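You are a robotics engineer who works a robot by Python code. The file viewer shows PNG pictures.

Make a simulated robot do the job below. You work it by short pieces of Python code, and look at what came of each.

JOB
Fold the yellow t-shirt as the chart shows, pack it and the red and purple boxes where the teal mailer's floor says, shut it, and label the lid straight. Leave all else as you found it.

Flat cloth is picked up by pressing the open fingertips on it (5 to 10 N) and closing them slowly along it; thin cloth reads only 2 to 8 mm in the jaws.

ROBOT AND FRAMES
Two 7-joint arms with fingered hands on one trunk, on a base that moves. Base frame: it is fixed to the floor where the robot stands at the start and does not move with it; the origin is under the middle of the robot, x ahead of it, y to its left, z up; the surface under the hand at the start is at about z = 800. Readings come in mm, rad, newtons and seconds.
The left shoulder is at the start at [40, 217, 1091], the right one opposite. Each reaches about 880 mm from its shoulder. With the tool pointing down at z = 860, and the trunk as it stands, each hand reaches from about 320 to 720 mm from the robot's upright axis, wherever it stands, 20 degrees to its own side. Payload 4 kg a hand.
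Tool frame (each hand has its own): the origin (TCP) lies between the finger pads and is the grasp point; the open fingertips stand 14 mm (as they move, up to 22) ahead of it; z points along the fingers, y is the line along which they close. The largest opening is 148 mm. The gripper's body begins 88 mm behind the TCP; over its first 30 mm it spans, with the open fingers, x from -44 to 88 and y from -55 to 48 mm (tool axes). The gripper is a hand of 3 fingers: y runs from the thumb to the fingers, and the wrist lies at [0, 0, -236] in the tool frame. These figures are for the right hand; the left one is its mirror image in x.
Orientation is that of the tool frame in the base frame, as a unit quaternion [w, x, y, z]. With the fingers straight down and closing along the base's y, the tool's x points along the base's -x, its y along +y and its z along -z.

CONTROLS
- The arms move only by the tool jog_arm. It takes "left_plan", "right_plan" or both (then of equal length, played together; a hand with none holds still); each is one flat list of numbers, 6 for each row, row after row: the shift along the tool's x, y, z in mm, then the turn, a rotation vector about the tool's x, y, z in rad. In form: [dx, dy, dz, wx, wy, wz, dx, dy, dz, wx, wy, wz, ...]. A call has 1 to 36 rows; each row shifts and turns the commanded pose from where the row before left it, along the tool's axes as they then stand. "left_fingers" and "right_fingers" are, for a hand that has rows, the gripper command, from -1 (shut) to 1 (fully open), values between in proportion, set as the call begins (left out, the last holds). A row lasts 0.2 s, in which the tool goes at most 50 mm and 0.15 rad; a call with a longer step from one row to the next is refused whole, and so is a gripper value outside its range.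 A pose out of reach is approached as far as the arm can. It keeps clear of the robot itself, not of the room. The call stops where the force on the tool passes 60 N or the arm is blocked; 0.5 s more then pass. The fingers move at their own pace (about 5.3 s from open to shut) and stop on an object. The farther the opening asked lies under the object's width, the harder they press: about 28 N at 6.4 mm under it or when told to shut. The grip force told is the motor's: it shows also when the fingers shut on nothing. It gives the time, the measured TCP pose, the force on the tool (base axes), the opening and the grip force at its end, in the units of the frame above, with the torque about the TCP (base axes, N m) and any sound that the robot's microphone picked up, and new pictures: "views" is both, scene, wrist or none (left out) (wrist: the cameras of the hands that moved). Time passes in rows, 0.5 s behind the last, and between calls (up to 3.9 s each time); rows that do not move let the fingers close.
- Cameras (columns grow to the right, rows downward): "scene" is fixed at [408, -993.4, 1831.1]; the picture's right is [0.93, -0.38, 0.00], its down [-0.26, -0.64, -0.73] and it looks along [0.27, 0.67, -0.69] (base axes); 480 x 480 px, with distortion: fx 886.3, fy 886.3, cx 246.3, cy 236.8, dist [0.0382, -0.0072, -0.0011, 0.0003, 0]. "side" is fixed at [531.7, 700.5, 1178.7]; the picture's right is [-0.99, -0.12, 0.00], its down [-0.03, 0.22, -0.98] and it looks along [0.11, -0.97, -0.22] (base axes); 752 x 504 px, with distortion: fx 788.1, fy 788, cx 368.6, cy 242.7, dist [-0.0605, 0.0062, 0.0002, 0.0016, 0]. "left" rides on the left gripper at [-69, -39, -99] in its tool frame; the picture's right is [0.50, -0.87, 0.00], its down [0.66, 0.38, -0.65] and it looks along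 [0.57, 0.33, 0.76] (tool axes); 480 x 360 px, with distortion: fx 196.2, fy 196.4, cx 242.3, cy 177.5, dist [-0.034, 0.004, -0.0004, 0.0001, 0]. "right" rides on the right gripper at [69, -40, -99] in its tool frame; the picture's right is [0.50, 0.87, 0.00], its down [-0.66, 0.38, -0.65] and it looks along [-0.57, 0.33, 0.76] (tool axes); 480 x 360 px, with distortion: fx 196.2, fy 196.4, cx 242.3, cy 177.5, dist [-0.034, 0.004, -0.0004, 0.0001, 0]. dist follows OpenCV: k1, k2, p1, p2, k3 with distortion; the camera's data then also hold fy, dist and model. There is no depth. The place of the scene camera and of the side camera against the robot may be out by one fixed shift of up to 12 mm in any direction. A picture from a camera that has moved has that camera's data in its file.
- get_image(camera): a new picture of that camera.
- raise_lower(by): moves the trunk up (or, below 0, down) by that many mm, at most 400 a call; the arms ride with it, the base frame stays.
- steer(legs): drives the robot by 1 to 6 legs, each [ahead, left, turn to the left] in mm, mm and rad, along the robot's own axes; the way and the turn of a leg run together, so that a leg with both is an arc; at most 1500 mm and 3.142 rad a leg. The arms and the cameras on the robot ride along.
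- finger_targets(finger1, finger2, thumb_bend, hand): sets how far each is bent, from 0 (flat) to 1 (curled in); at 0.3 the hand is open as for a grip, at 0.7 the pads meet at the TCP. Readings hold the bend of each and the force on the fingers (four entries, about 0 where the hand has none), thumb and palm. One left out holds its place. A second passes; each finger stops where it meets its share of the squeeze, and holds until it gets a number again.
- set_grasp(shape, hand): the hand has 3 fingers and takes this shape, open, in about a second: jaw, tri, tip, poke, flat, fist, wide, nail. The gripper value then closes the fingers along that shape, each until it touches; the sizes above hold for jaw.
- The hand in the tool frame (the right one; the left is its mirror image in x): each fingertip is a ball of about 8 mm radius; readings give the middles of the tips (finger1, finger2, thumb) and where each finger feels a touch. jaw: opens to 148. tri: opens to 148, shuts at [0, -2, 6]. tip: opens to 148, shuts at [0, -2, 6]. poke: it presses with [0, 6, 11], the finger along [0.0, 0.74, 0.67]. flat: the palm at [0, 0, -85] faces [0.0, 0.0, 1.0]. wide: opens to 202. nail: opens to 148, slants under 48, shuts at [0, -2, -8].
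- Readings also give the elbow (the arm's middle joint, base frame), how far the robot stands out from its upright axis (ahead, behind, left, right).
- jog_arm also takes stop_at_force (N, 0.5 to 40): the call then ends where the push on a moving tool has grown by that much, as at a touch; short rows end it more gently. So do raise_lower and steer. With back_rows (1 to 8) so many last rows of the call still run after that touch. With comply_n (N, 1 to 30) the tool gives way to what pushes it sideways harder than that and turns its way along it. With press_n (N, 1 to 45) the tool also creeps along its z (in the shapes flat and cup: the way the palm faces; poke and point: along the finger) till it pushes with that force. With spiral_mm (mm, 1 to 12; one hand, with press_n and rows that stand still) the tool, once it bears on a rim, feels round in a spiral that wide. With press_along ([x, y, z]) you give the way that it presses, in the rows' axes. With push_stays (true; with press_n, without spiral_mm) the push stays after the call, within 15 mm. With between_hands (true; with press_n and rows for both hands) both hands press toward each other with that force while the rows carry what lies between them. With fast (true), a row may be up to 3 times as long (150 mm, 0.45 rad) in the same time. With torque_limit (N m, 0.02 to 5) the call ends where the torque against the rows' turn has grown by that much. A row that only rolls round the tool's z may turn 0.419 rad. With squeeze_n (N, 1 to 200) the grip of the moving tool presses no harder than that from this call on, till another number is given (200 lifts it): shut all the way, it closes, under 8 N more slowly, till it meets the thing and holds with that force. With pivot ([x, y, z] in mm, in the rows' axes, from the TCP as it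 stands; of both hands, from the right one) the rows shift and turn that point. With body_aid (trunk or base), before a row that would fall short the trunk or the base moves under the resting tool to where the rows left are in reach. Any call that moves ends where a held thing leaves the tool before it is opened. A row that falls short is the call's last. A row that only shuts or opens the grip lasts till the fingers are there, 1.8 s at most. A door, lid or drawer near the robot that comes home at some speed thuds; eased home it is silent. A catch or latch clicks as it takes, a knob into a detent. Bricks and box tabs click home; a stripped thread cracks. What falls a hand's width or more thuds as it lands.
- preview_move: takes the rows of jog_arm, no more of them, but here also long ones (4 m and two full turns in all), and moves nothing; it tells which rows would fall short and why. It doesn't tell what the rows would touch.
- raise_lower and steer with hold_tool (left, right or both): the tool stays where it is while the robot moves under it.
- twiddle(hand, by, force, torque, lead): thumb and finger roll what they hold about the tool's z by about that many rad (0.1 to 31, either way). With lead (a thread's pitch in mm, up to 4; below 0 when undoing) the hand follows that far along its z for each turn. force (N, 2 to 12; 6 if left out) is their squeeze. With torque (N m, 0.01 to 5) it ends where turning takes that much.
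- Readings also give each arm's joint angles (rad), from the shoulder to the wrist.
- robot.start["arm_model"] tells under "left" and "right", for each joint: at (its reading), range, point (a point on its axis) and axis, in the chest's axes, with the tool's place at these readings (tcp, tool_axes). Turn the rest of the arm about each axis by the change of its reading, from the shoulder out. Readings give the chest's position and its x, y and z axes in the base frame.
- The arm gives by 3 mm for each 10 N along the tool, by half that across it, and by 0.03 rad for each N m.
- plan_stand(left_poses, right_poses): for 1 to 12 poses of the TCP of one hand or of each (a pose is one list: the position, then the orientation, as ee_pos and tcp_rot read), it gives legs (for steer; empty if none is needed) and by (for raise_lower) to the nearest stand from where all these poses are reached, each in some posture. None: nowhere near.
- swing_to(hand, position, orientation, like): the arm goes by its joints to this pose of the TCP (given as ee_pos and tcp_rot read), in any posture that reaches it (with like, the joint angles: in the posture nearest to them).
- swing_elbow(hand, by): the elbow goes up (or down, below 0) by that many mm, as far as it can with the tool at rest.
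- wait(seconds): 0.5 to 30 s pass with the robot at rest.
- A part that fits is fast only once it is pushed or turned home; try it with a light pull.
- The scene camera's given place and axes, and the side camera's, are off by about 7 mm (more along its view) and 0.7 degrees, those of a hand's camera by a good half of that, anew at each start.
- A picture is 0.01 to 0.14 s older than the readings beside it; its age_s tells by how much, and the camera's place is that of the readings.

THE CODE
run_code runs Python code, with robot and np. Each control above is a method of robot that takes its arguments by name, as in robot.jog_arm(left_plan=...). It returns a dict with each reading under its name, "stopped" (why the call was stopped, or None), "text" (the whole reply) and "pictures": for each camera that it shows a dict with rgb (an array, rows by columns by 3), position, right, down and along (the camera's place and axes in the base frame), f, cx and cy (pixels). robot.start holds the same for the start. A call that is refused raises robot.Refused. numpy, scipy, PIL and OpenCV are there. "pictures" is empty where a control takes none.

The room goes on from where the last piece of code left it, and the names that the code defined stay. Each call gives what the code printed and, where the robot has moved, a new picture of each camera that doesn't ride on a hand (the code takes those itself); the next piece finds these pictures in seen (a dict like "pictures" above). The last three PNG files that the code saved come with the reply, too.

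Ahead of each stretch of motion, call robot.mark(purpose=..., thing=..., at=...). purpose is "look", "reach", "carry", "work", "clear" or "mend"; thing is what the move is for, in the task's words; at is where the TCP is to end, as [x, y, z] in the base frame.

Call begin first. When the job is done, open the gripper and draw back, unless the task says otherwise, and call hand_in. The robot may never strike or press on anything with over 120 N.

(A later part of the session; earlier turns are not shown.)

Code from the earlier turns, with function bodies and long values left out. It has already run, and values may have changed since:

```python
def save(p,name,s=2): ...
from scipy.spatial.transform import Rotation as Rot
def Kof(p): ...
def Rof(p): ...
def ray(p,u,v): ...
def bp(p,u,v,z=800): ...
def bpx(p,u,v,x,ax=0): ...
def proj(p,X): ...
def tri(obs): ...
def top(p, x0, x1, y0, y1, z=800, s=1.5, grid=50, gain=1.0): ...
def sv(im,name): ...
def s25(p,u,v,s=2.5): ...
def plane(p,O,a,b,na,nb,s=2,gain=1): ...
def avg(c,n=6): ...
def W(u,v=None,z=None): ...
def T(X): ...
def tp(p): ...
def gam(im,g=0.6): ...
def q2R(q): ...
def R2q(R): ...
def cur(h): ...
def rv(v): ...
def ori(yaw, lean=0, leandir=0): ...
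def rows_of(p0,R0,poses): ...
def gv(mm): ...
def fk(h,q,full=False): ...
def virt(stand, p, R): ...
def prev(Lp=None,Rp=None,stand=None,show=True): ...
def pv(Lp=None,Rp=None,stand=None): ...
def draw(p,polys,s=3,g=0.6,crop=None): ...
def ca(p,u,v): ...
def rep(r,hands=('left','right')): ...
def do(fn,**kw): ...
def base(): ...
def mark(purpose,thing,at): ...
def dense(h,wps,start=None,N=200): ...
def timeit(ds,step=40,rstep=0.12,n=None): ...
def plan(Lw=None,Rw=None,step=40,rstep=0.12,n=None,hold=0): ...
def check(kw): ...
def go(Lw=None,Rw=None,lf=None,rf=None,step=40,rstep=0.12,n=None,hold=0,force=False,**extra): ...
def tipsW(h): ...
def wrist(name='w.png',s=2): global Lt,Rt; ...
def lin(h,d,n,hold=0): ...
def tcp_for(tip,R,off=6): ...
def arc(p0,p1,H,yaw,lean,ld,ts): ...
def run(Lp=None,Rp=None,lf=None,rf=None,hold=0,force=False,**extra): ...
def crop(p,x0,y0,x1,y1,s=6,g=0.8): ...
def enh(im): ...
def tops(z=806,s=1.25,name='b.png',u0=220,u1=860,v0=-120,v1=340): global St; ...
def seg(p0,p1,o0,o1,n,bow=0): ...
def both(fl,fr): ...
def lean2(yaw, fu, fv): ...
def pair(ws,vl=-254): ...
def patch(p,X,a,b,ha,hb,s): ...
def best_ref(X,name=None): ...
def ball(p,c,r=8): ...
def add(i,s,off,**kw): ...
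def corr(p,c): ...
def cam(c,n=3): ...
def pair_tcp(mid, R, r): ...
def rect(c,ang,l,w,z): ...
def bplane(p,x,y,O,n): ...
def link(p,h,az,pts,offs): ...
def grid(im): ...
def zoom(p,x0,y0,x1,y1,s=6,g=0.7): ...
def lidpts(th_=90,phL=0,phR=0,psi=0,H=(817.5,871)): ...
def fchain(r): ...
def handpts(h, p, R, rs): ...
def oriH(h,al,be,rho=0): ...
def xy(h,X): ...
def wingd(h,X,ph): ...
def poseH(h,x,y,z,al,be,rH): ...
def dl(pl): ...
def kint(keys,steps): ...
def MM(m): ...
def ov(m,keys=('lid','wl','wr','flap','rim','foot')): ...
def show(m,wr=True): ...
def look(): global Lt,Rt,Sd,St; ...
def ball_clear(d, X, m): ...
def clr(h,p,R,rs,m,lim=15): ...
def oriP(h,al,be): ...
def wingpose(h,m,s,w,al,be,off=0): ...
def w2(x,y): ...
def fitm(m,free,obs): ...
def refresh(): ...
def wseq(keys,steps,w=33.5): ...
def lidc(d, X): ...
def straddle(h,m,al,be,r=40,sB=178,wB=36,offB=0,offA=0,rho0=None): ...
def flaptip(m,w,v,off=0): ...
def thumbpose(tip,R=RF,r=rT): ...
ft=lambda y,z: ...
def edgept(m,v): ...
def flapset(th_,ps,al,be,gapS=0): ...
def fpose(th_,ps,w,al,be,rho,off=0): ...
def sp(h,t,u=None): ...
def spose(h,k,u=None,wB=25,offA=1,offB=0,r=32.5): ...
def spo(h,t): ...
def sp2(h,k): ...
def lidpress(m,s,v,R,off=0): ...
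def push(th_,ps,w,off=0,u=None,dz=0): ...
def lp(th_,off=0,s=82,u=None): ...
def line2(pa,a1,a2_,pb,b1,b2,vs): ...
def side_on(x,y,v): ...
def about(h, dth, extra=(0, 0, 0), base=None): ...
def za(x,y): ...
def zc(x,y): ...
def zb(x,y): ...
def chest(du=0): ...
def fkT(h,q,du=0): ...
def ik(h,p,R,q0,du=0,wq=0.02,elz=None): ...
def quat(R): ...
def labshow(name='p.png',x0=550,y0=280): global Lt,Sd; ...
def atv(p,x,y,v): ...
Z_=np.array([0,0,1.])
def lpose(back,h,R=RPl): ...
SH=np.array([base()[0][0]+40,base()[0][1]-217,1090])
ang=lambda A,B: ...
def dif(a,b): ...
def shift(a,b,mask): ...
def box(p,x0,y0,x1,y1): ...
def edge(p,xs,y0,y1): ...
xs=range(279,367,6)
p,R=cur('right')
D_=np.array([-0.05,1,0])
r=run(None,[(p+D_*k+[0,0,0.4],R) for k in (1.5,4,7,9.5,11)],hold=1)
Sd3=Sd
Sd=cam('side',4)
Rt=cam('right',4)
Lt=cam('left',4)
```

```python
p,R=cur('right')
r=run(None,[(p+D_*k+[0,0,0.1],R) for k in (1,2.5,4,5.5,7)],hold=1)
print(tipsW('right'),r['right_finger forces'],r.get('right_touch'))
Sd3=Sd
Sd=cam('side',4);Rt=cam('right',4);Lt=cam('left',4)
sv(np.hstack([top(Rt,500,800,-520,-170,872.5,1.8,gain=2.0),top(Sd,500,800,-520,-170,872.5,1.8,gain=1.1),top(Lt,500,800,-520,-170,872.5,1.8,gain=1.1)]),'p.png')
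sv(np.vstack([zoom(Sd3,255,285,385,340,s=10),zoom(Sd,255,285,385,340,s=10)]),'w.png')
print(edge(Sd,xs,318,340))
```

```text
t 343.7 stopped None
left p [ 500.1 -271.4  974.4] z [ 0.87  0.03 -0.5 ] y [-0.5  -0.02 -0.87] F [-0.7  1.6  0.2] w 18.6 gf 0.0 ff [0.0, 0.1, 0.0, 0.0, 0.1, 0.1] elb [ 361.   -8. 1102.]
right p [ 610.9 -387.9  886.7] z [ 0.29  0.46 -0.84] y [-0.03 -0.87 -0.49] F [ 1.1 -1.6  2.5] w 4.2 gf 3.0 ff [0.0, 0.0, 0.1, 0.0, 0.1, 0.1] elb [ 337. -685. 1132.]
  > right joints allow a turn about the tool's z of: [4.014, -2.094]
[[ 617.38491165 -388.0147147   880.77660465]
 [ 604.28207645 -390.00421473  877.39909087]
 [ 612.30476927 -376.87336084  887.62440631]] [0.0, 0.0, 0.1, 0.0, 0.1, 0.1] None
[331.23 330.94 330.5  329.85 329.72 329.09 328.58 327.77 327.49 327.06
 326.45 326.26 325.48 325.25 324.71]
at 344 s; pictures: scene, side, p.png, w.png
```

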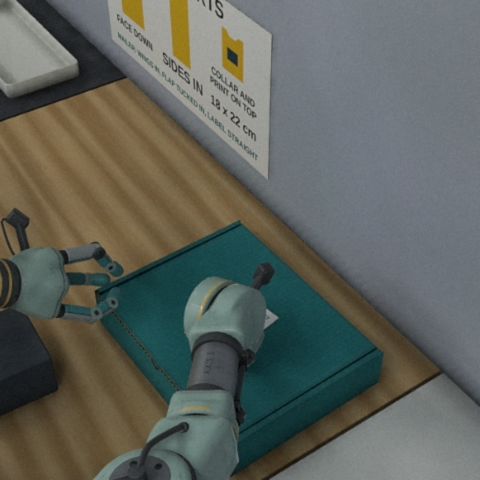

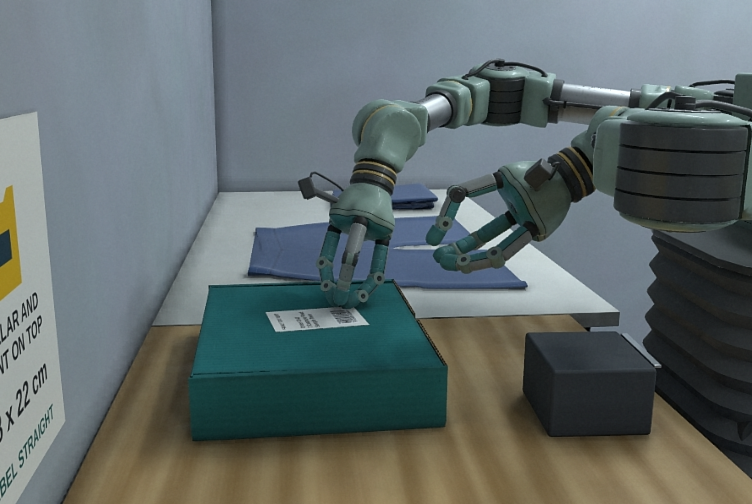

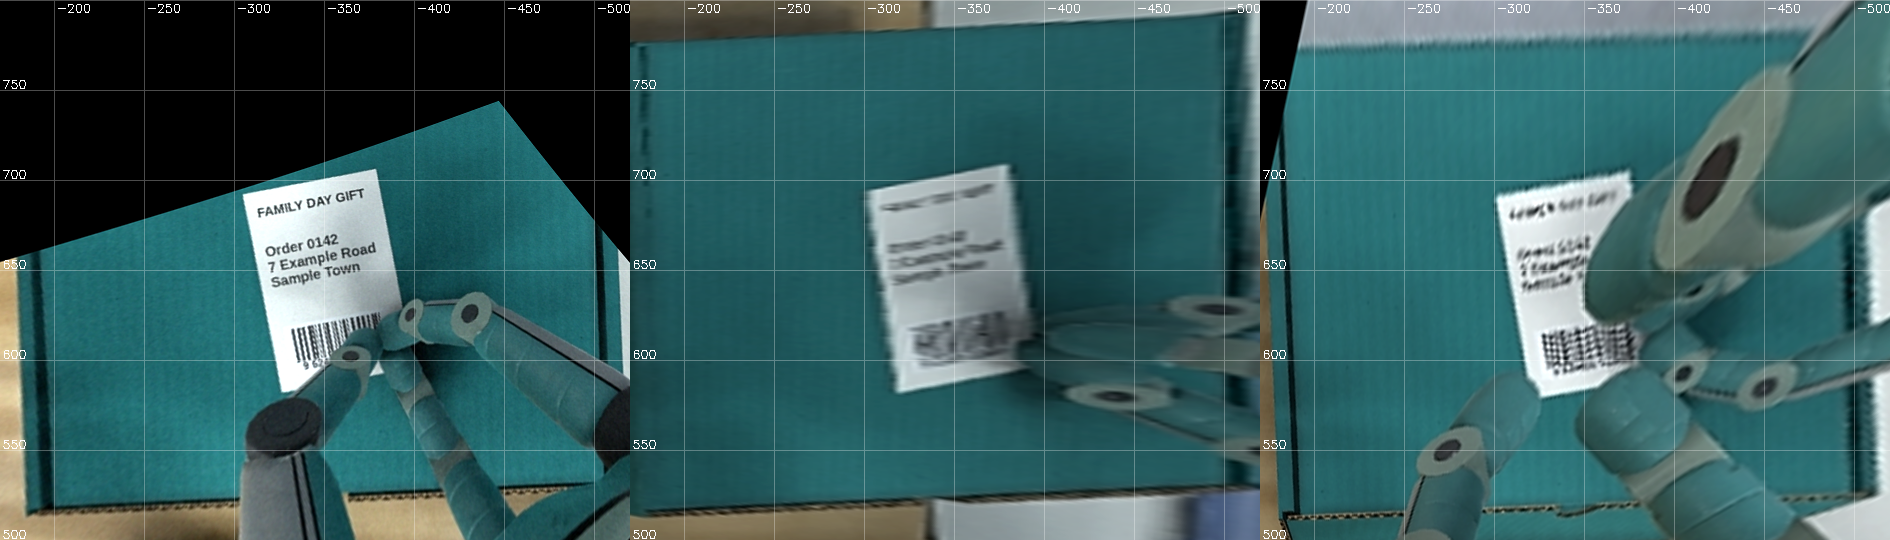

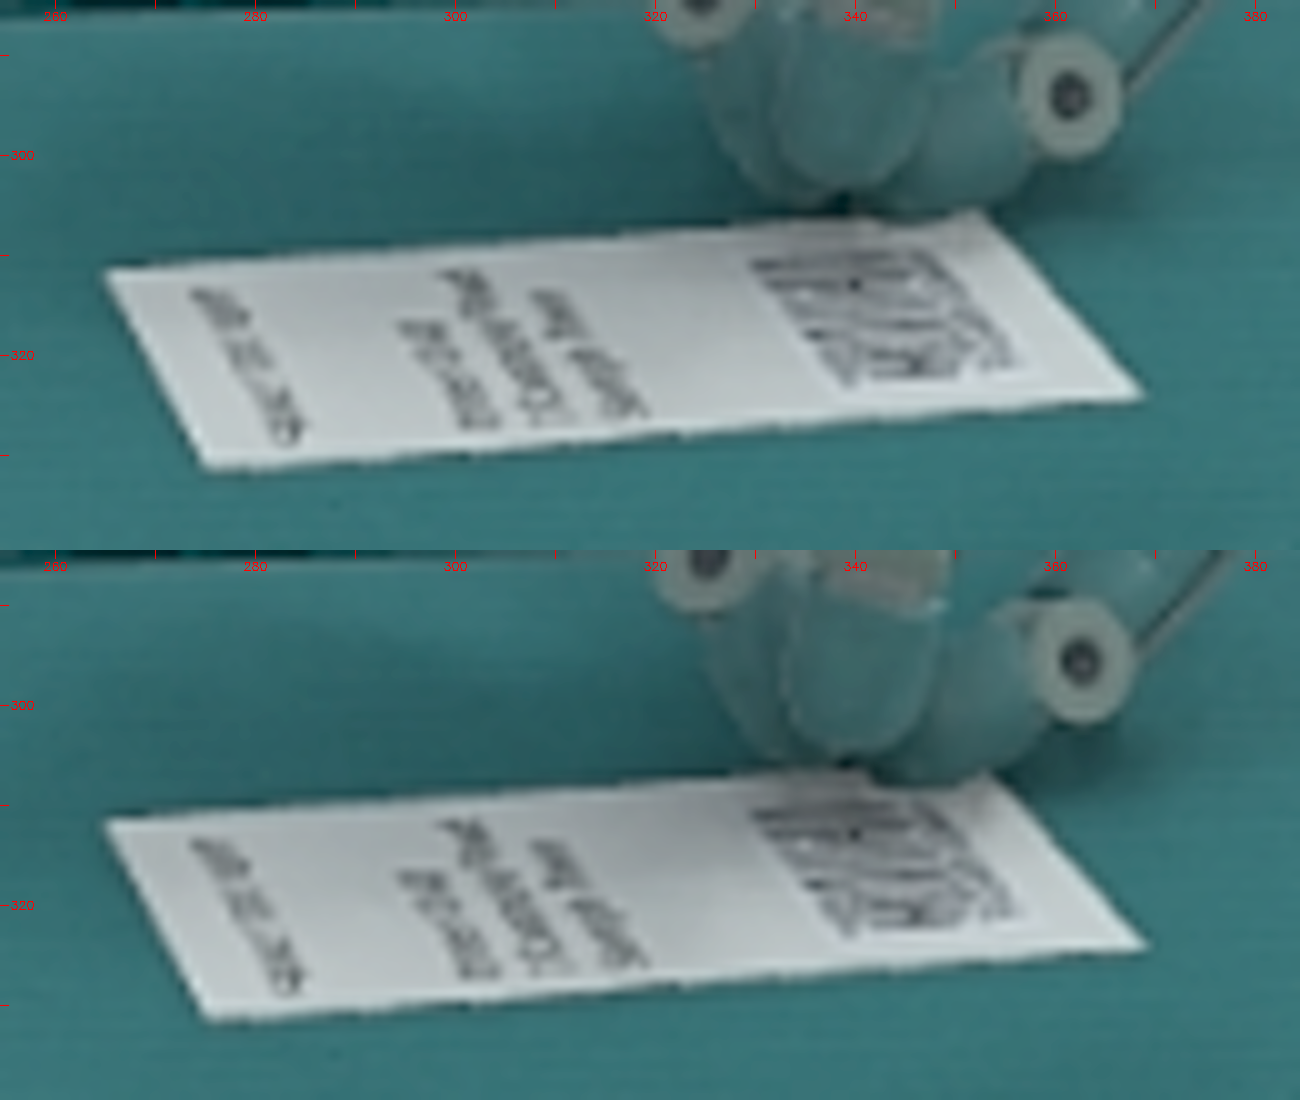

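```python
RD=ori(190.7,20,190.7);rr=32
c=fchain(rr)[0];print(fchain(rr)[[0,10,20]])
mid=np.array([0,0.5*c[0],c[1]])
CF=np.array([680.6,-345.4,883.5])
tgt=CF-RD@mid;print(tgt,np.linalg.norm(tgt-236*RD[:,2]-SH))
p,R=cur('right')
Rw=[(p+[2,2,12],R),((p+tgt)/2+[0,0,22],Rot.from_matrix([R,RD]).mean().as_matrix()),(tgt+[0,0,12],RD),(tgt,RD)]
Rp=timeit([dense('right',Rw)],30,0.13,None)[0];print(len(Rp))
A=np.vstack(handpts('left',*cur('left'),(17,17,17)))
for b,Rb in Rp:
    B=np.vstack(handpts('right',b,Rb,(rr,rr,rr)))
    print(b.round(),(np.linalg.norm(A[:,None,:3]-B[None,:,:3],axis=2)-A[:,None,3]-B[None,:,3]).min().round(),(B[:,2]-B[:,3]).min().round(1))
pv(None,Rp)
```

```text
[[ 32.           6.           9.3       ]
 [ 41.66666667 -13.57142857  10.3       ]
 [ 55.66666667 -45.42857143  12.5       ]]
[ 693.35722369 -342.98949756  894.61047802] 633.4468305129967
13
[ 612. -387.  896.] 101.0 867.4
[ 615. -385.  901.] 105.0 872.5
[ 620. -382.  904.] 108.0 876.7
[ 629. -377.  908.] 106.0 881.0
[ 639. -372.  911.] 100.0 884.8
[ 648. -368.  912.] 95.0 887.5
[ 656. -363.  913.] 93.0 888.5
[ 666. -358.  912.] 95.0 888.7
[ 677. -352.  911.] 96.0 888.4
[ 686. -347.  909.] 97.0 887.7
[ 692. -344.  908.] 99.0 886.9
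[ 693. -343.  904.] 99.0 884.0
[ 693. -343.  895.] 96.0 874.2
['every row is in reach']
at 344 s; pictures: scene, side
```

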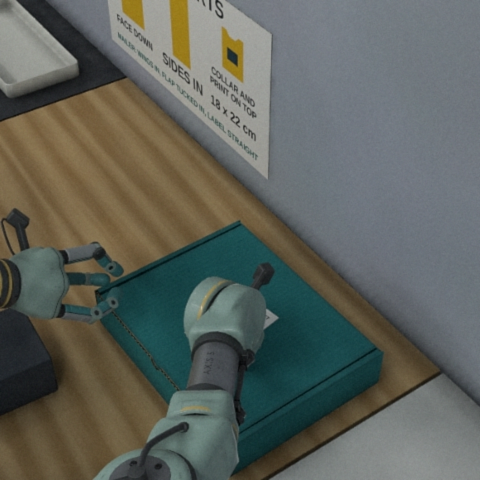

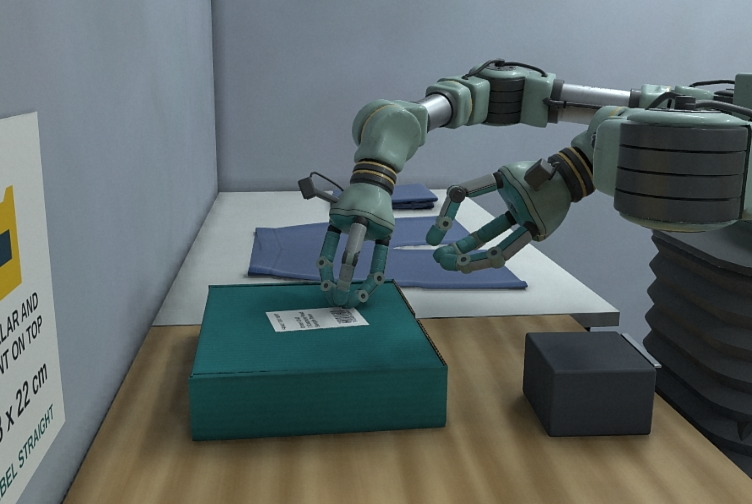

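```python
mark('mend','label',tgt)
r=run(None,Rp,rf=48)
print(tipsW('right'),r['right_fingertips'])
Sd=cam('side',4);Rt=cam('right',4);Lt=cam('left',4)
sv(np.hstack([top(Rt,500,800,-520,-170,872.5,1.8,gain=2.0),top(Sd,500,800,-520,-170,872.5,1.8,gain=1.1),top(Lt,500,800,-520,-170,872.5,1.8,gain=1.1)]),'p.png')
sv(np.hstack([zoom(Sd,240,270,385,342,s=7),draw(Rt,[],s=1.4,g=0.7)]),'w.png')
print(edge(Sd,xs,318,340))
```

```text
t 347.7 stopped None
left p [ 500.2 -270.6  974.3] z [ 0.87  0.03 -0.5 ] y [-0.5  -0.02 -0.87] F [-0.8  1.4  0. ] w 18.6 gf 0.1 ff [0.0, 0.1, 0.1, 0.0, 0.0, 0.1] elb [ 361.   -8. 1102.]
right p [ 693.2 -343.1  894.2] z [ 0.34  0.06 -0.94] y [-0.92 -0.18 -0.34] F [-0.1 -1.1  1. ] w 48.3 gf 0.1 ff [0.1, 0.0, 0.0, 0.0, 0.1, 0.1] elb [ 367. -499. 1141.]
  > right joints allow a turn about the tool's z of: [2.967, -2.967]
[[ 685.17676687 -373.5726421   883.61721553]
 [ 674.62650442 -317.96563951  882.6106247 ]
 [ 724.8850008  -337.29637084  899.5943336 ]] [[28.4, 16.4, 5.3], [-28.2, 16.7, 6.2], [0.2, -32.1, 6.0]]
[331.3  330.98 330.46 329.78 329.64 329.18 328.55 327.79 327.49 327.04
 326.39 326.23 325.46 325.23 324.69]
at 348 s; pictures: scene, side, p.png, w.png
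```

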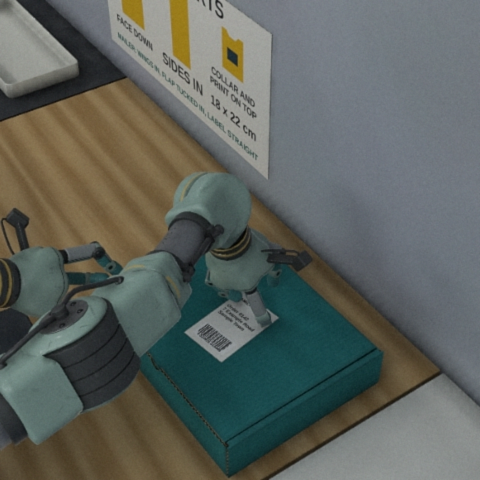

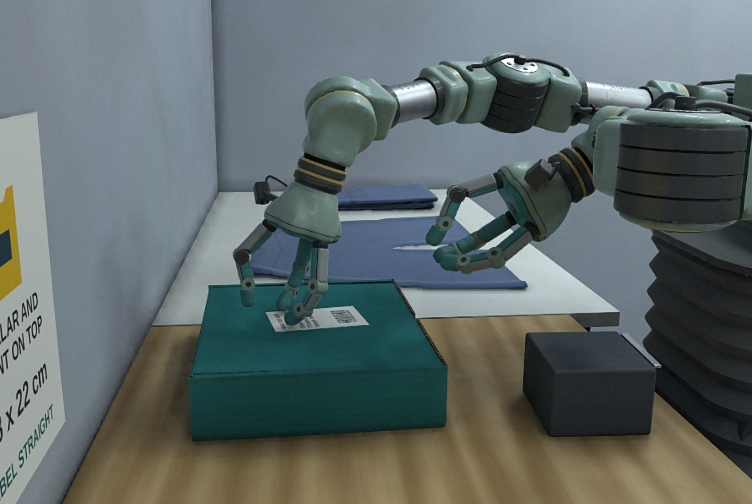

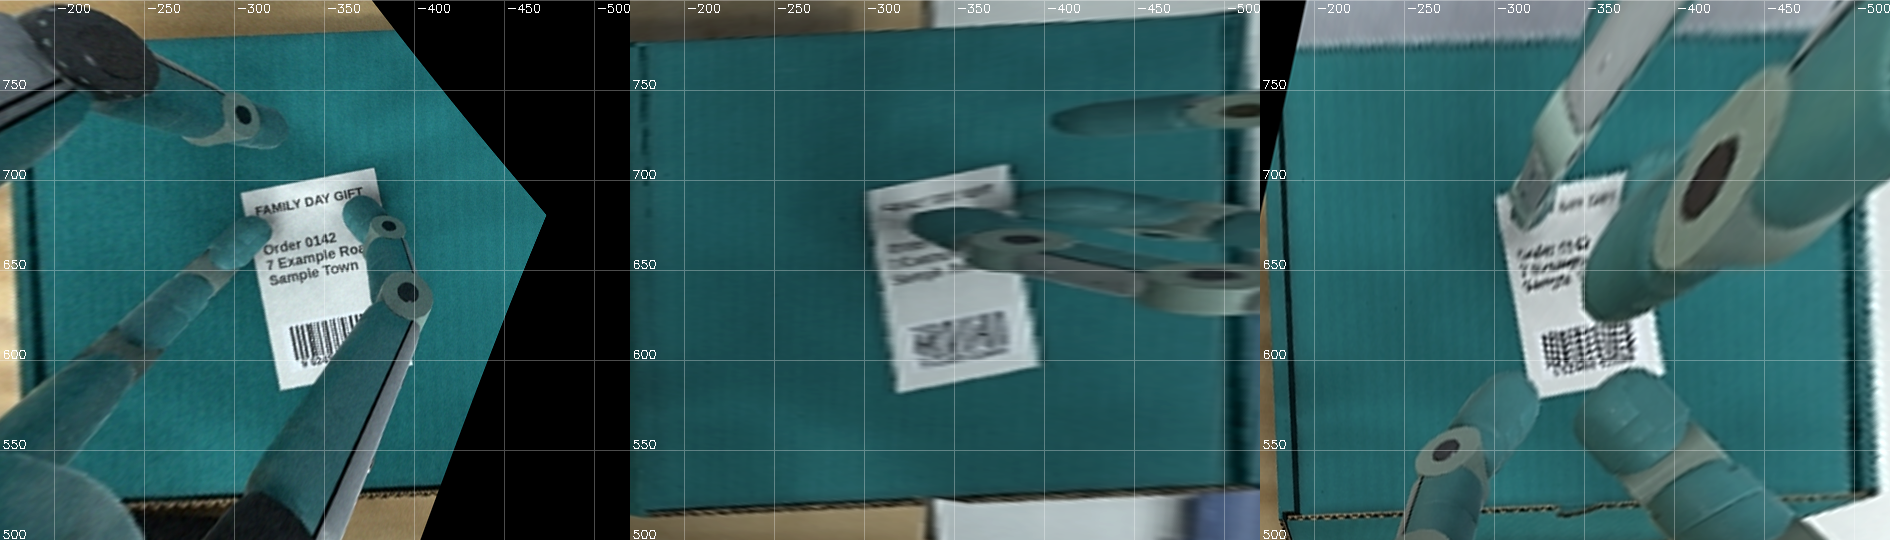

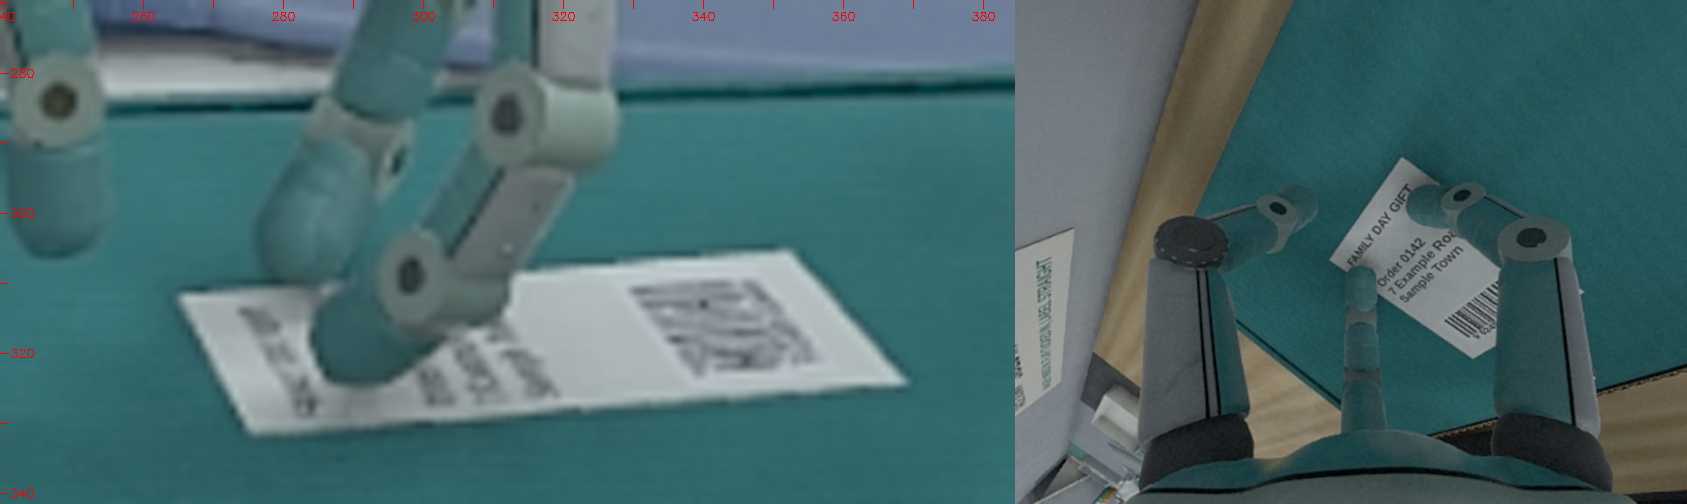

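```python
p,R=cur('right')
r=do('jog_arm',right_plan=[0.]*6*5,press_n=5.5,press_along=[float(x) for x in R.T@np.array([0,0,-1.])],push_stays=True)
print(tipsW('right'),r['right_ft_torque'])
Sd=cam('side',4);Rt=cam('right',4);St=cam('scene',2)
print(edge(Sd,xs,318,340))
sv(np.hstack([zoom(Sd,240,270,385,342,s=7),draw(Rt,[],s=1.4,g=0.7)]),'w.png')
```

```text
t 349.1 stopped None
left p [ 499.9 -270.6  974.5] z [ 0.87  0.03 -0.5 ] y [-0.5  -0.02 -0.87] F [-0.8  1.6  0.3] w 18.6 gf 0.0 ff [0.0, 0.0, 0.1, 0.1, 0.0, 0.1] elb [ 361.   -8. 1102.]
right p [ 693. -343.  891.] z [ 0.34  0.06 -0.94] y [-0.92 -0.18 -0.34] F [-1.2 -1.5  4.5] w 48.3 gf 0.1 ff [1.8, 1.5, 0.0, 0.0, 0.0, 0.0] elb [ 367. -498. 1139.]
  > left_mean force: [-1.13, 0.99, 0.15]
  > right_mean force: [-0.36, -1.26, 2.31]
  > right_still pressing with: 5.5
  > right_touch: [[25.1, 19.4, 15.1], [-24.4, 18.6, 14.9], -]
  > right joints allow a turn about the tool's z of: [2.967, -2.967]
[[ 685.00192852 -373.433245    880.41721553]
 [ 675.32168184 -318.8820046   879.65236578]
 [ 724.71016245 -337.15697375  896.3943336 ]] [0.17, 0.04, 0.05]
[331.29 331.1  330.42 329.8  329.63 329.07 328.53 327.79 327.53 327.04
 326.38 326.25 325.46 325.21 324.7 ]
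at 349 s; pictures: scene, side, w.png
```

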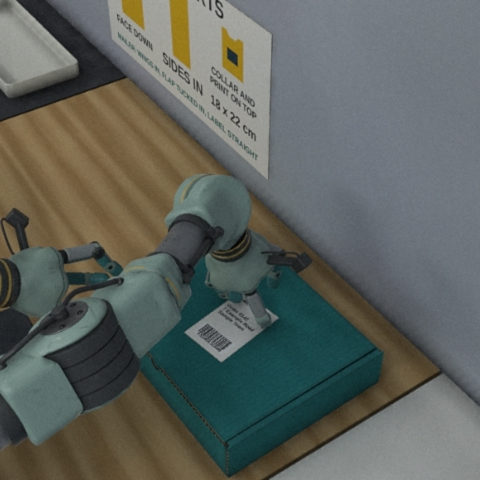

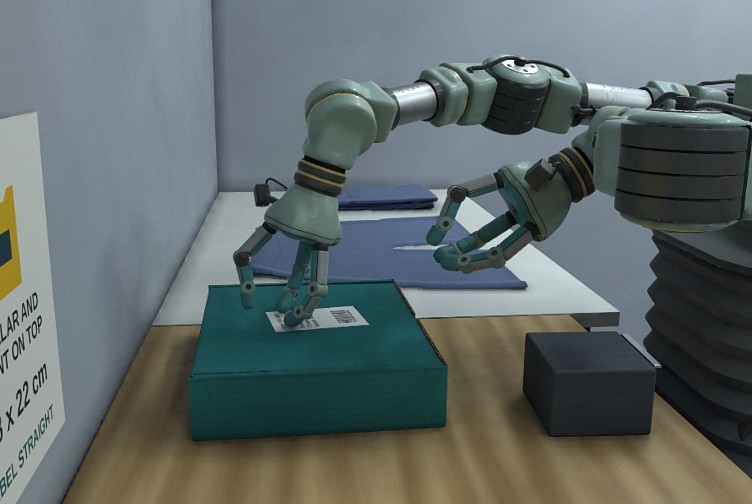

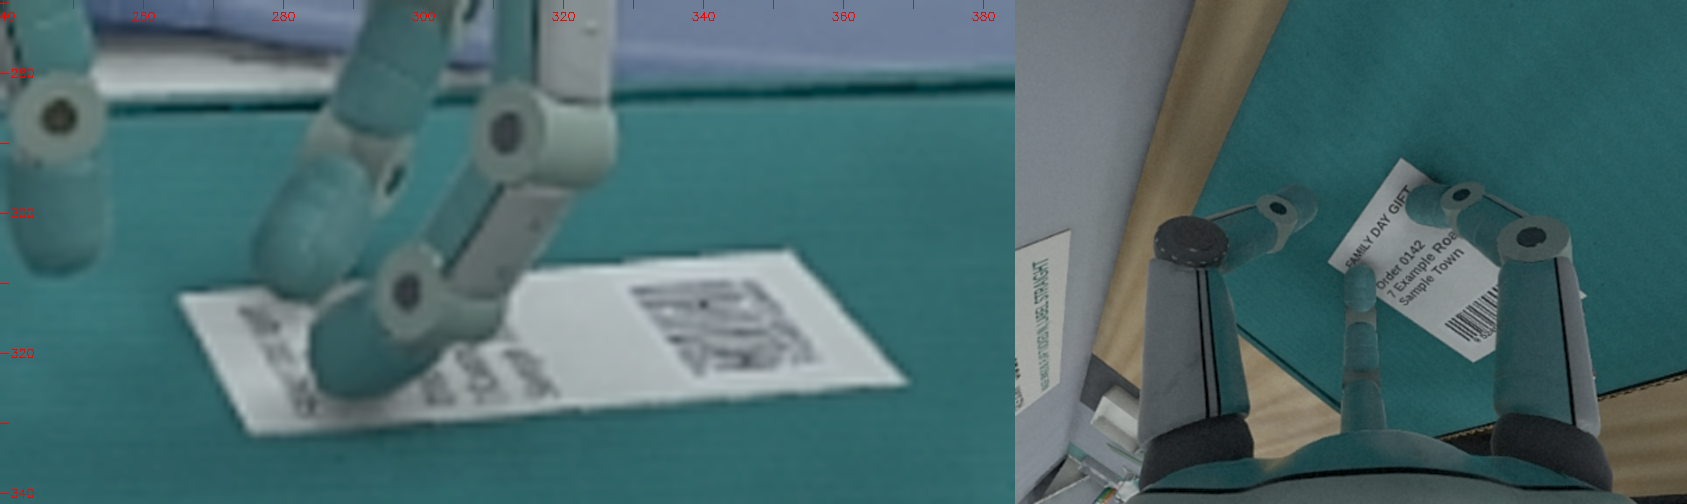

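```python
p,R=cur('right');C=np.array([680.2,-346,p[2]])
Rp=[]
for k in np.linspace(0,1,9)[1:]:
    Q=rv(Z_*np.radians(-8.4*k));Rp.append((C+k*np.array([5,-10,0])+Q@(p-C),Q@R))
mark('mend','label',Rp[-1][0])
St0,Sd0,Lt0,Rt0=St,Sd,Lt,Rt
r=run(None,Rp,press_n=5.5,press_along=[float(x) for x in R.T@np.array([0,0,-1.])],push_stays=True)
print(tipsW('right'),r['right_ft_torque'])
Sd=cam('side',4);Rt=cam('right',4);Lt=cam('left',4);St=cam('scene',2)
sv(np.hstack([top(Rt,500,800,-520,-170,872.5,1.8,gain=2.0),top(Sd,500,800,-520,-170,872.5,1.8,gain=1.1),top(Lt,500,800,-520,-170,872.5,1.8,gain=1.1)]),'p.png')
sv(np.hstack([zoom(Sd,240,270,385,342,s=7),draw(Rt,[],s=1.4,g=0.7)]),'w.png')
print(edge(Sd,xs,316,340))
```

```text
t 351.4 stopped None
left p [ 499.9 -270.3  974.4] z [ 0.87  0.03 -0.5 ] y [-0.5  -0.02 -0.87] F [-0.6  0.9  0.1] w 18.6 gf 0.2 ff [0.0, 0.0, 0.1, 0.0, 0.0, 0.1] elb [ 361.   -8. 1102.]
right p [ 698.4 -353.3  890.8] z [ 0.34  0.02 -0.94] y [-0.94 -0.03 -0.34] F [-1.7  0.8  5.4] w 49.0 gf 0.1 ff [2.4, 2.0, 0.1, 0.0, 0.0, 0.0] elb [ 367. -490. 1136.]
  > right_still pressing with: 5.5
  > right_touch: [[25.2, 19.1, 15.1], [-24.9, 20.8, 14.6], -]
  > right joints allow a turn about the tool's z of: [2.793, -3.142]
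[[ 685.87366694 -382.13473845  879.99364699]
 [ 684.36204307 -326.05640663  880.79719731]
 [ 730.61149341 -352.3443762   896.08840388]] [0.14, 0.01, 0.02]
[331.29 331.23 330.6  329.91 329.6  329.17 328.6  327.84 327.54 327.08
 326.4  326.26 325.52 325.36 324.7 ]
at 351 s; pictures: scene, side, p.png, w.png
```

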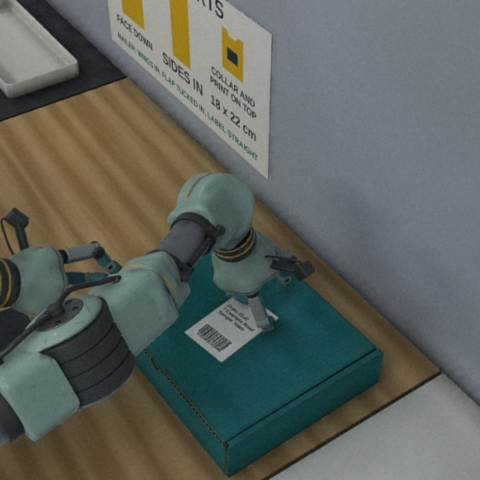

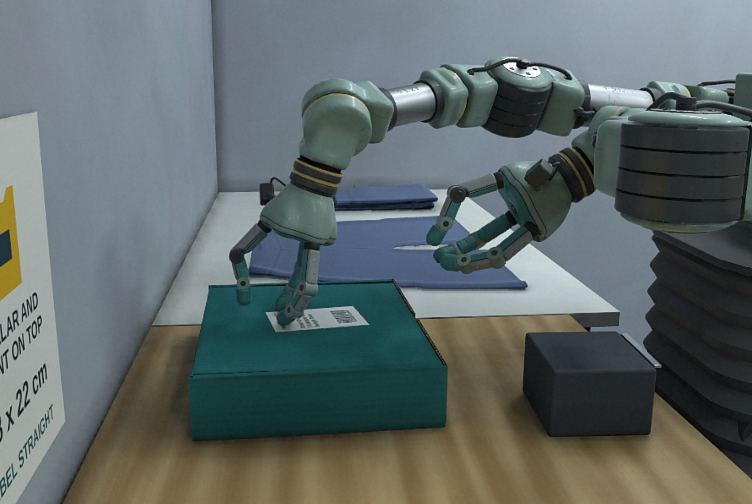

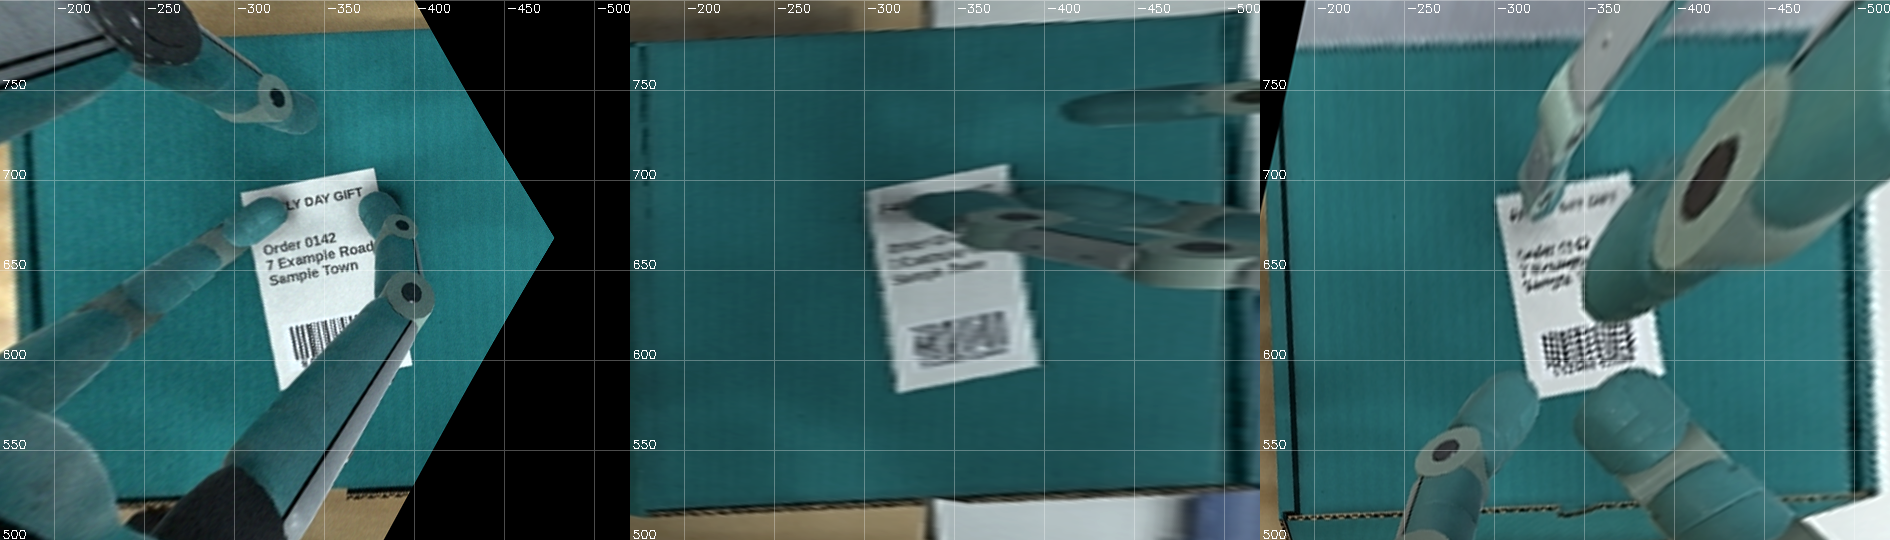

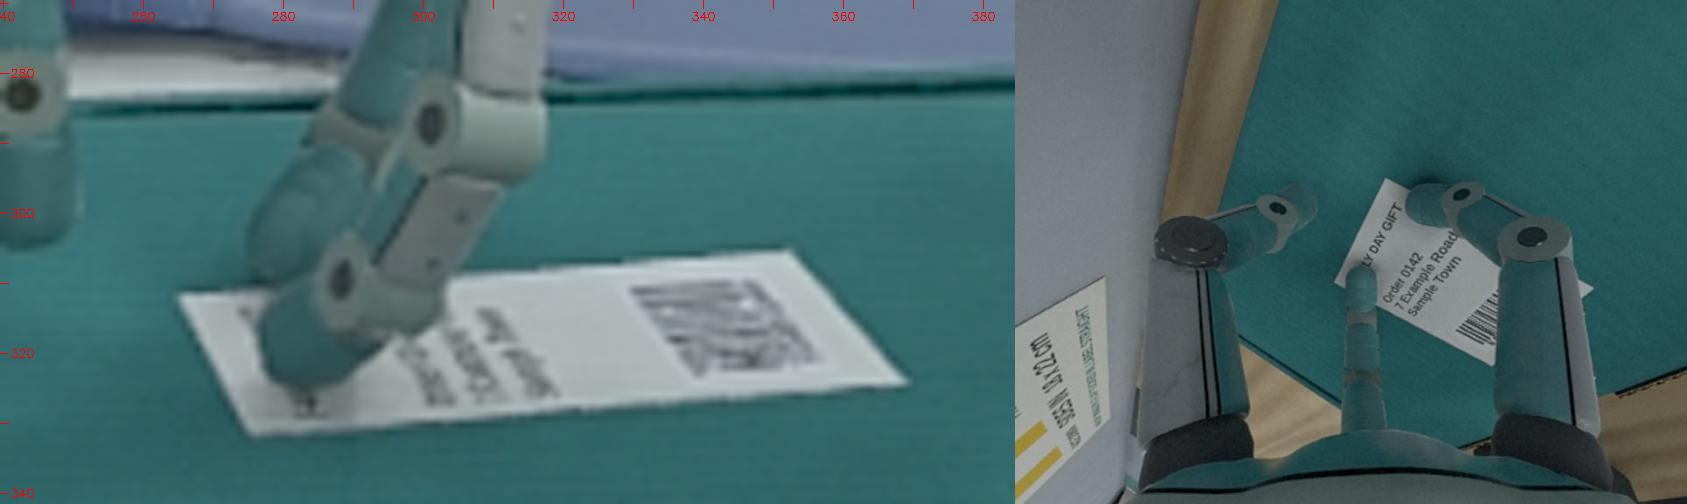

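```python
RN=ori(220.7,16,280.7)
t1=np.array([28.2,16.3,5.8])
M1=np.array([611,-405.4,880.5]);tgt=M1-RN@t1
p,R=cur('right')
Rw=[(p+[-2,0,10],R),((p+tgt)/2+[0,0,17],Rot.from_matrix([R,RN]).mean().as_matrix()),(tgt+[0,0,9],RN),(tgt,RN)]
Rp=timeit([dense('right',Rw)],28,0.12,None)[0];print(len(Rp),tgt)
for b,Rb in Rp:
    B=np.vstack(handpts('right',b,Rb,(rr,rr,rr)))
    print(b.round(),(np.linalg.norm(A[:,None,:3]-B[None,:,:3],axis=2)-A[:,None,3]-B[None,:,3]).min().round() if False else '',(B[:,2]-B[:,3]).min().round(1),end=' | ')
AL=np.vstack(handpts('left',*cur('left'),(17,17,17)));print((np.linalg.norm(AL[:,None,:3]-B[None,:,:3],axis=2)-AL[:,None,3]-B[None,:,3]).min())
mark('mend','label',tgt)
r=run(None,Rp)
print(tipsW('right'),r['right_fingertips'])
Sd=cam('side',4);Rt=cam('right',4);Lt=cam('left',4)
sv(np.hstack([top(Rt,500,800,-520,-170,871,1.8,gain=2.0),top(Sd,500,800,-520,-170,872.5,1.8,gain=1.1),top(Lt,500,800,-520,-170,872.5,1.8,gain=1.1)]),'p.png')
sv(np.hstack([zoom(Sd,250,270,395,342,s=7),draw(Rt,[],s=1.4,g=0.7)]),'w.png')
print(edge(Sd,xs,316,340))
```

```text
10 [ 605.49950986 -376.2021495   895.05335474]
[ 697. -353.  899.]  878.5 | [ 693. -354.  903.]  882.2 | [ 681. -357.  906.]  885.2 | [ 666. -361.  909.]  887.6 | [ 652. -365.  910.]  888.3 | [ 638. -368.  909.]  887.2 | [ 622. -372.  908.]  885.0 | [ 609. -375.  906.]  882.3 | [ 605. -376.  903.]  879.6 | [ 605. -376.  895.]  871.2 | 81.33302213290882
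t 354.2 stopped None
left p [ 500.2 -270.9  974.4] z [ 0.87  0.03 -0.5 ] y [-0.5  -0.02 -0.87] F [-1.1  1.4 -0.2] w 18.6 gf 0.1 ff [0.0, 0.0, 0.0, 0.0, 0.1, 0.0] elb [ 361.   -8. 1102.]
right p [ 604.8 -377.9  892.6] z [-0.05  0.26 -0.96] y [-0.76 -0.64 -0.13] F [ 1.3  0.1 -1.2] w 49.0 gf 0.0 ff [0.1, 0.0, 0.0, 0.0, 0.0, 0.0] elb [ 367. -574. 1144.]
  > right joints allow a turn about the tool's z of: [3.665, -2.269]
[[ 610.49164453 -407.5322445   878.65721047]
 [ 574.70915265 -366.4134716   891.94516704]
 [ 629.08131963 -356.07713217  891.09808645]] [[28.4, 16.4, 5.3], [-27.7, 15.7, 5.2], [0.2, -32.1, 6.0]]
[331.2  330.94 330.52 329.93 329.66 329.17 328.64 327.8  327.59 327.06
 326.48 326.24 325.56 325.27 324.7 ]
at 354 s; pictures: scene, side, p.png, w.png
```

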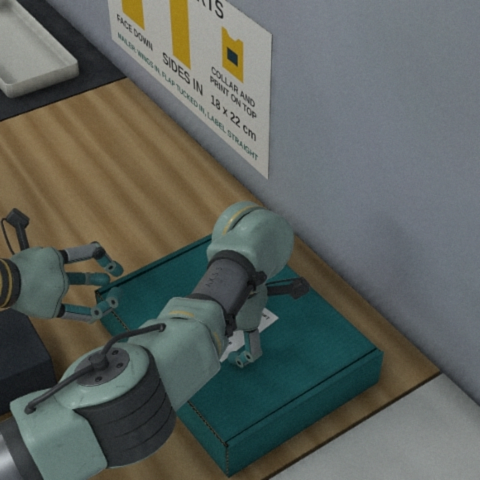

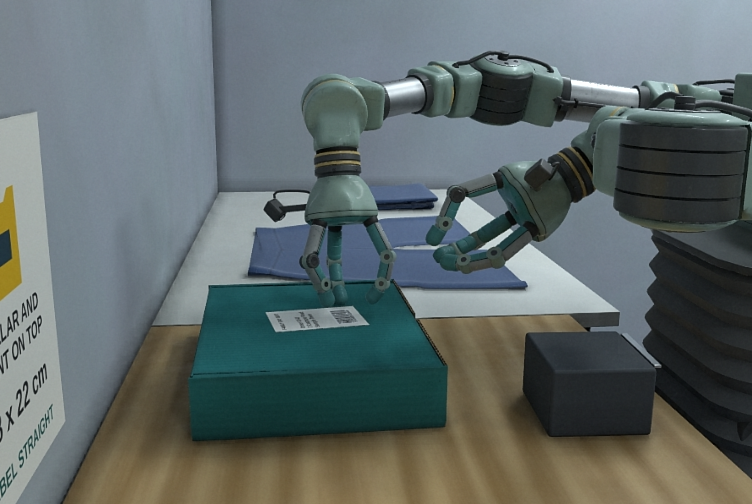

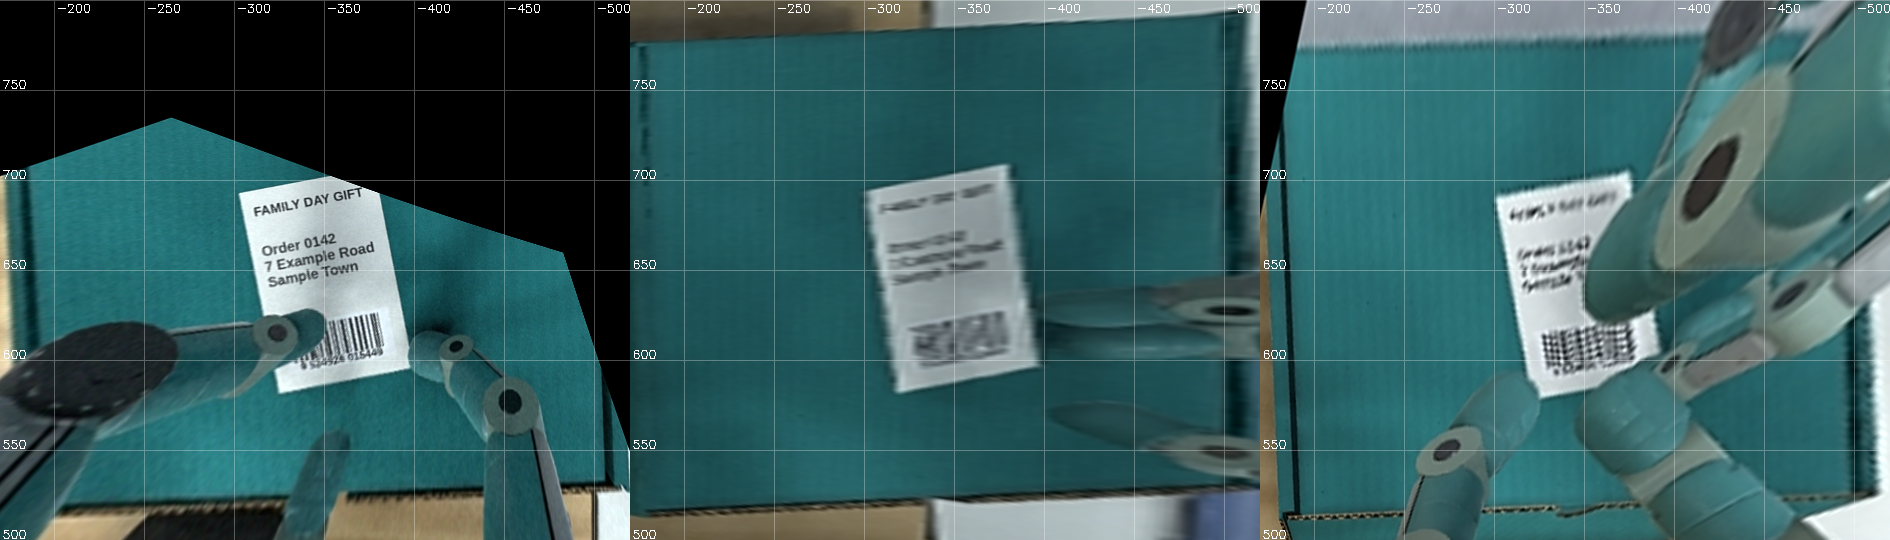

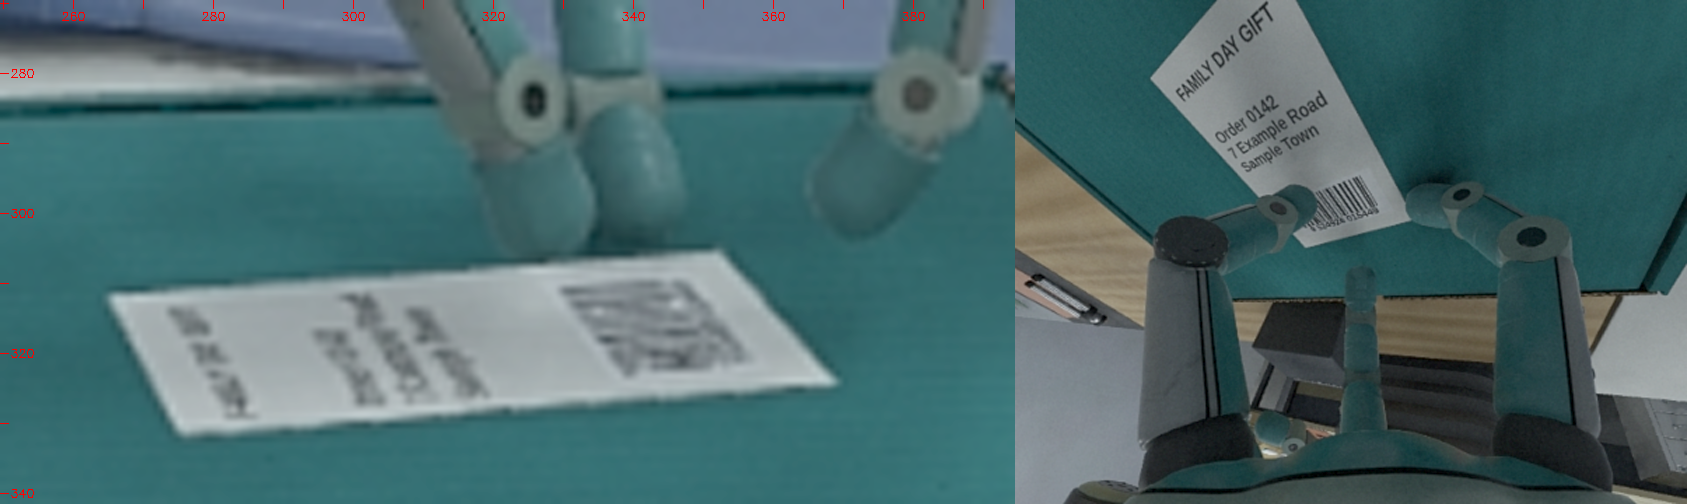

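```python
p,R=cur('right')
r=run(None,[(p+[0,0.5,-0.7],R),(p+[0,1,-1.3],R)],hold=2)
print(tipsW('right'),r['right_finger forces'],r.get('right_touch'))
```

```text
t 355.7 stopped None
left p [ 500.1 -271.1  974.4] z [ 0.87  0.03 -0.5 ] y [-0.5  -0.02 -0.87] F [-1.   1.   0.2] w 18.6 gf 0.1 ff [0.0, 0.1, 0.1, 0.0, 0.1, 0.0] elb [ 361.   -8. 1102.]
right p [ 605.2 -377.4  891.6] z [-0.05  0.26 -0.96] y [-0.76 -0.64 -0.14] F [ 1.1 -1.5  2.6] w 48.8 gf 0.0 ff [3.6, 0.0, 0.0, 0.0, 0.0, 0.1] elb [ 367. -573. 1144.]
  > left_mean force: [-1.18, 0.86, -0.1]
  > right_mean force: [1.38, -0.5, 0.55]
  > right_touch: [[27.9, 12.9, 15.1], -, -]
  > right joints allow a turn about the tool's z of: [3.665, -2.269]
[[ 610.82972384 -407.00213559  877.69674028]
 [ 575.03304618 -365.86271027  890.88216985]
 [ 629.40869514 -355.53827612  890.11740831]] [3.6, 0.0, 0.0, 0.0, 0.0, 0.1] [[27.9, 12.9, 15.1], None, None]
at 356 s; pictures: scene, side
```

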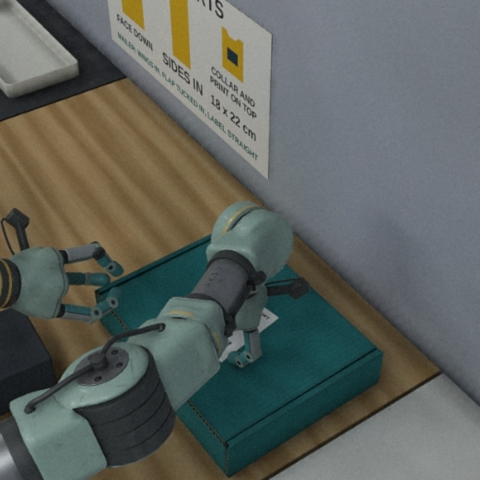

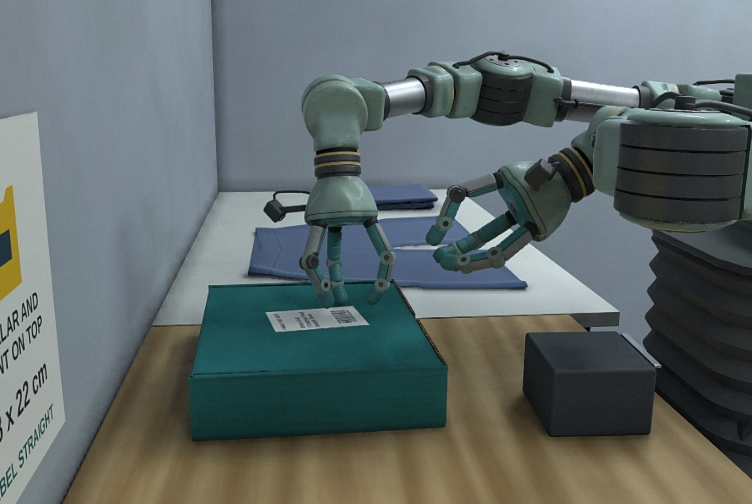

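```python
p,R=cur('right');print(p+R@np.array([27.9,12.9,15.1]))
D_=np.array([-0.12,0.99,0])
Sd3=Sd
r=run(None,[(p+D_*k+[0,0,0.4],R) for k in (1,3,5,7,9,10.5,12)],hold=2)
print(tipsW('right'),r['right_finger forces'],r.get('right_touch'))
Sd=cam('side',4);Rt=cam('right',4);Lt=cam('left',4)
sv(np.hstack([top(Rt,500,800,-520,-170,871,1.8,gain=2.0),top(Sd,500,800,-520,-170,872.5,1.8,gain=1.1),top(Lt,500,800,-520,-170,872.5,1.8,gain=1.1)]),'p.png')
sv(np.hstack([zoom(Sd,250,270,395,342,s=7),draw(Rt,[],s=1.4,g=0.7)]),'w.png')
print(edge(Sd,xs,316,340))
```

```text
[ 612.68774616 -401.83094139  868.84538425]
t 357.5 stopped None
left p [ 500.  -271.4  974.5] z [ 0.87  0.03 -0.5 ] y [-0.5  -0.02 -0.87] F [-1.2  0.9 -0.1] w 18.6 gf 0.1 ff [0.0, 0.0, 0.0, 0.1, 0.0, 0.0] elb [ 361.   -8. 1102.]
right p [ 604.2 -366.6  892.1] z [-0.05  0.26 -0.96] y [-0.76 -0.64 -0.13] F [ 0.7 -3.3  2.4] w 49.6 gf 0.1 ff [7.2, 0.0, 0.0, 0.0, 0.0, 0.0] elb [ 368. -565. 1144.]
  > left_mean force: [-1.18, 0.87, -0.11]
  > right_mean force: [1.73, -2.9, 2.54]
  > right_touch: [[28.3, 17.2, 15.2], -, -]
  > right joints allow a turn about the tool's z of: [3.665, -2.269]
[[ 609.51104949 -397.07259005  877.15528142]
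 [ 574.04528208 -355.12370874  891.32993131]
 [ 628.42172919 -344.80275168  890.57505007]] [7.2, 0.0, 0.0, 0.0, 0.0, 0.0] [[28.3, 17.2, 15.2], None, None]
[331.61 331.23 330.83 330.49 329.74 329.5  328.88 328.3  327.79 327.41
 326.87 326.29 326.08 325.44 325.05]
at 358 s; pictures: scene, side, p.png, w.png
```

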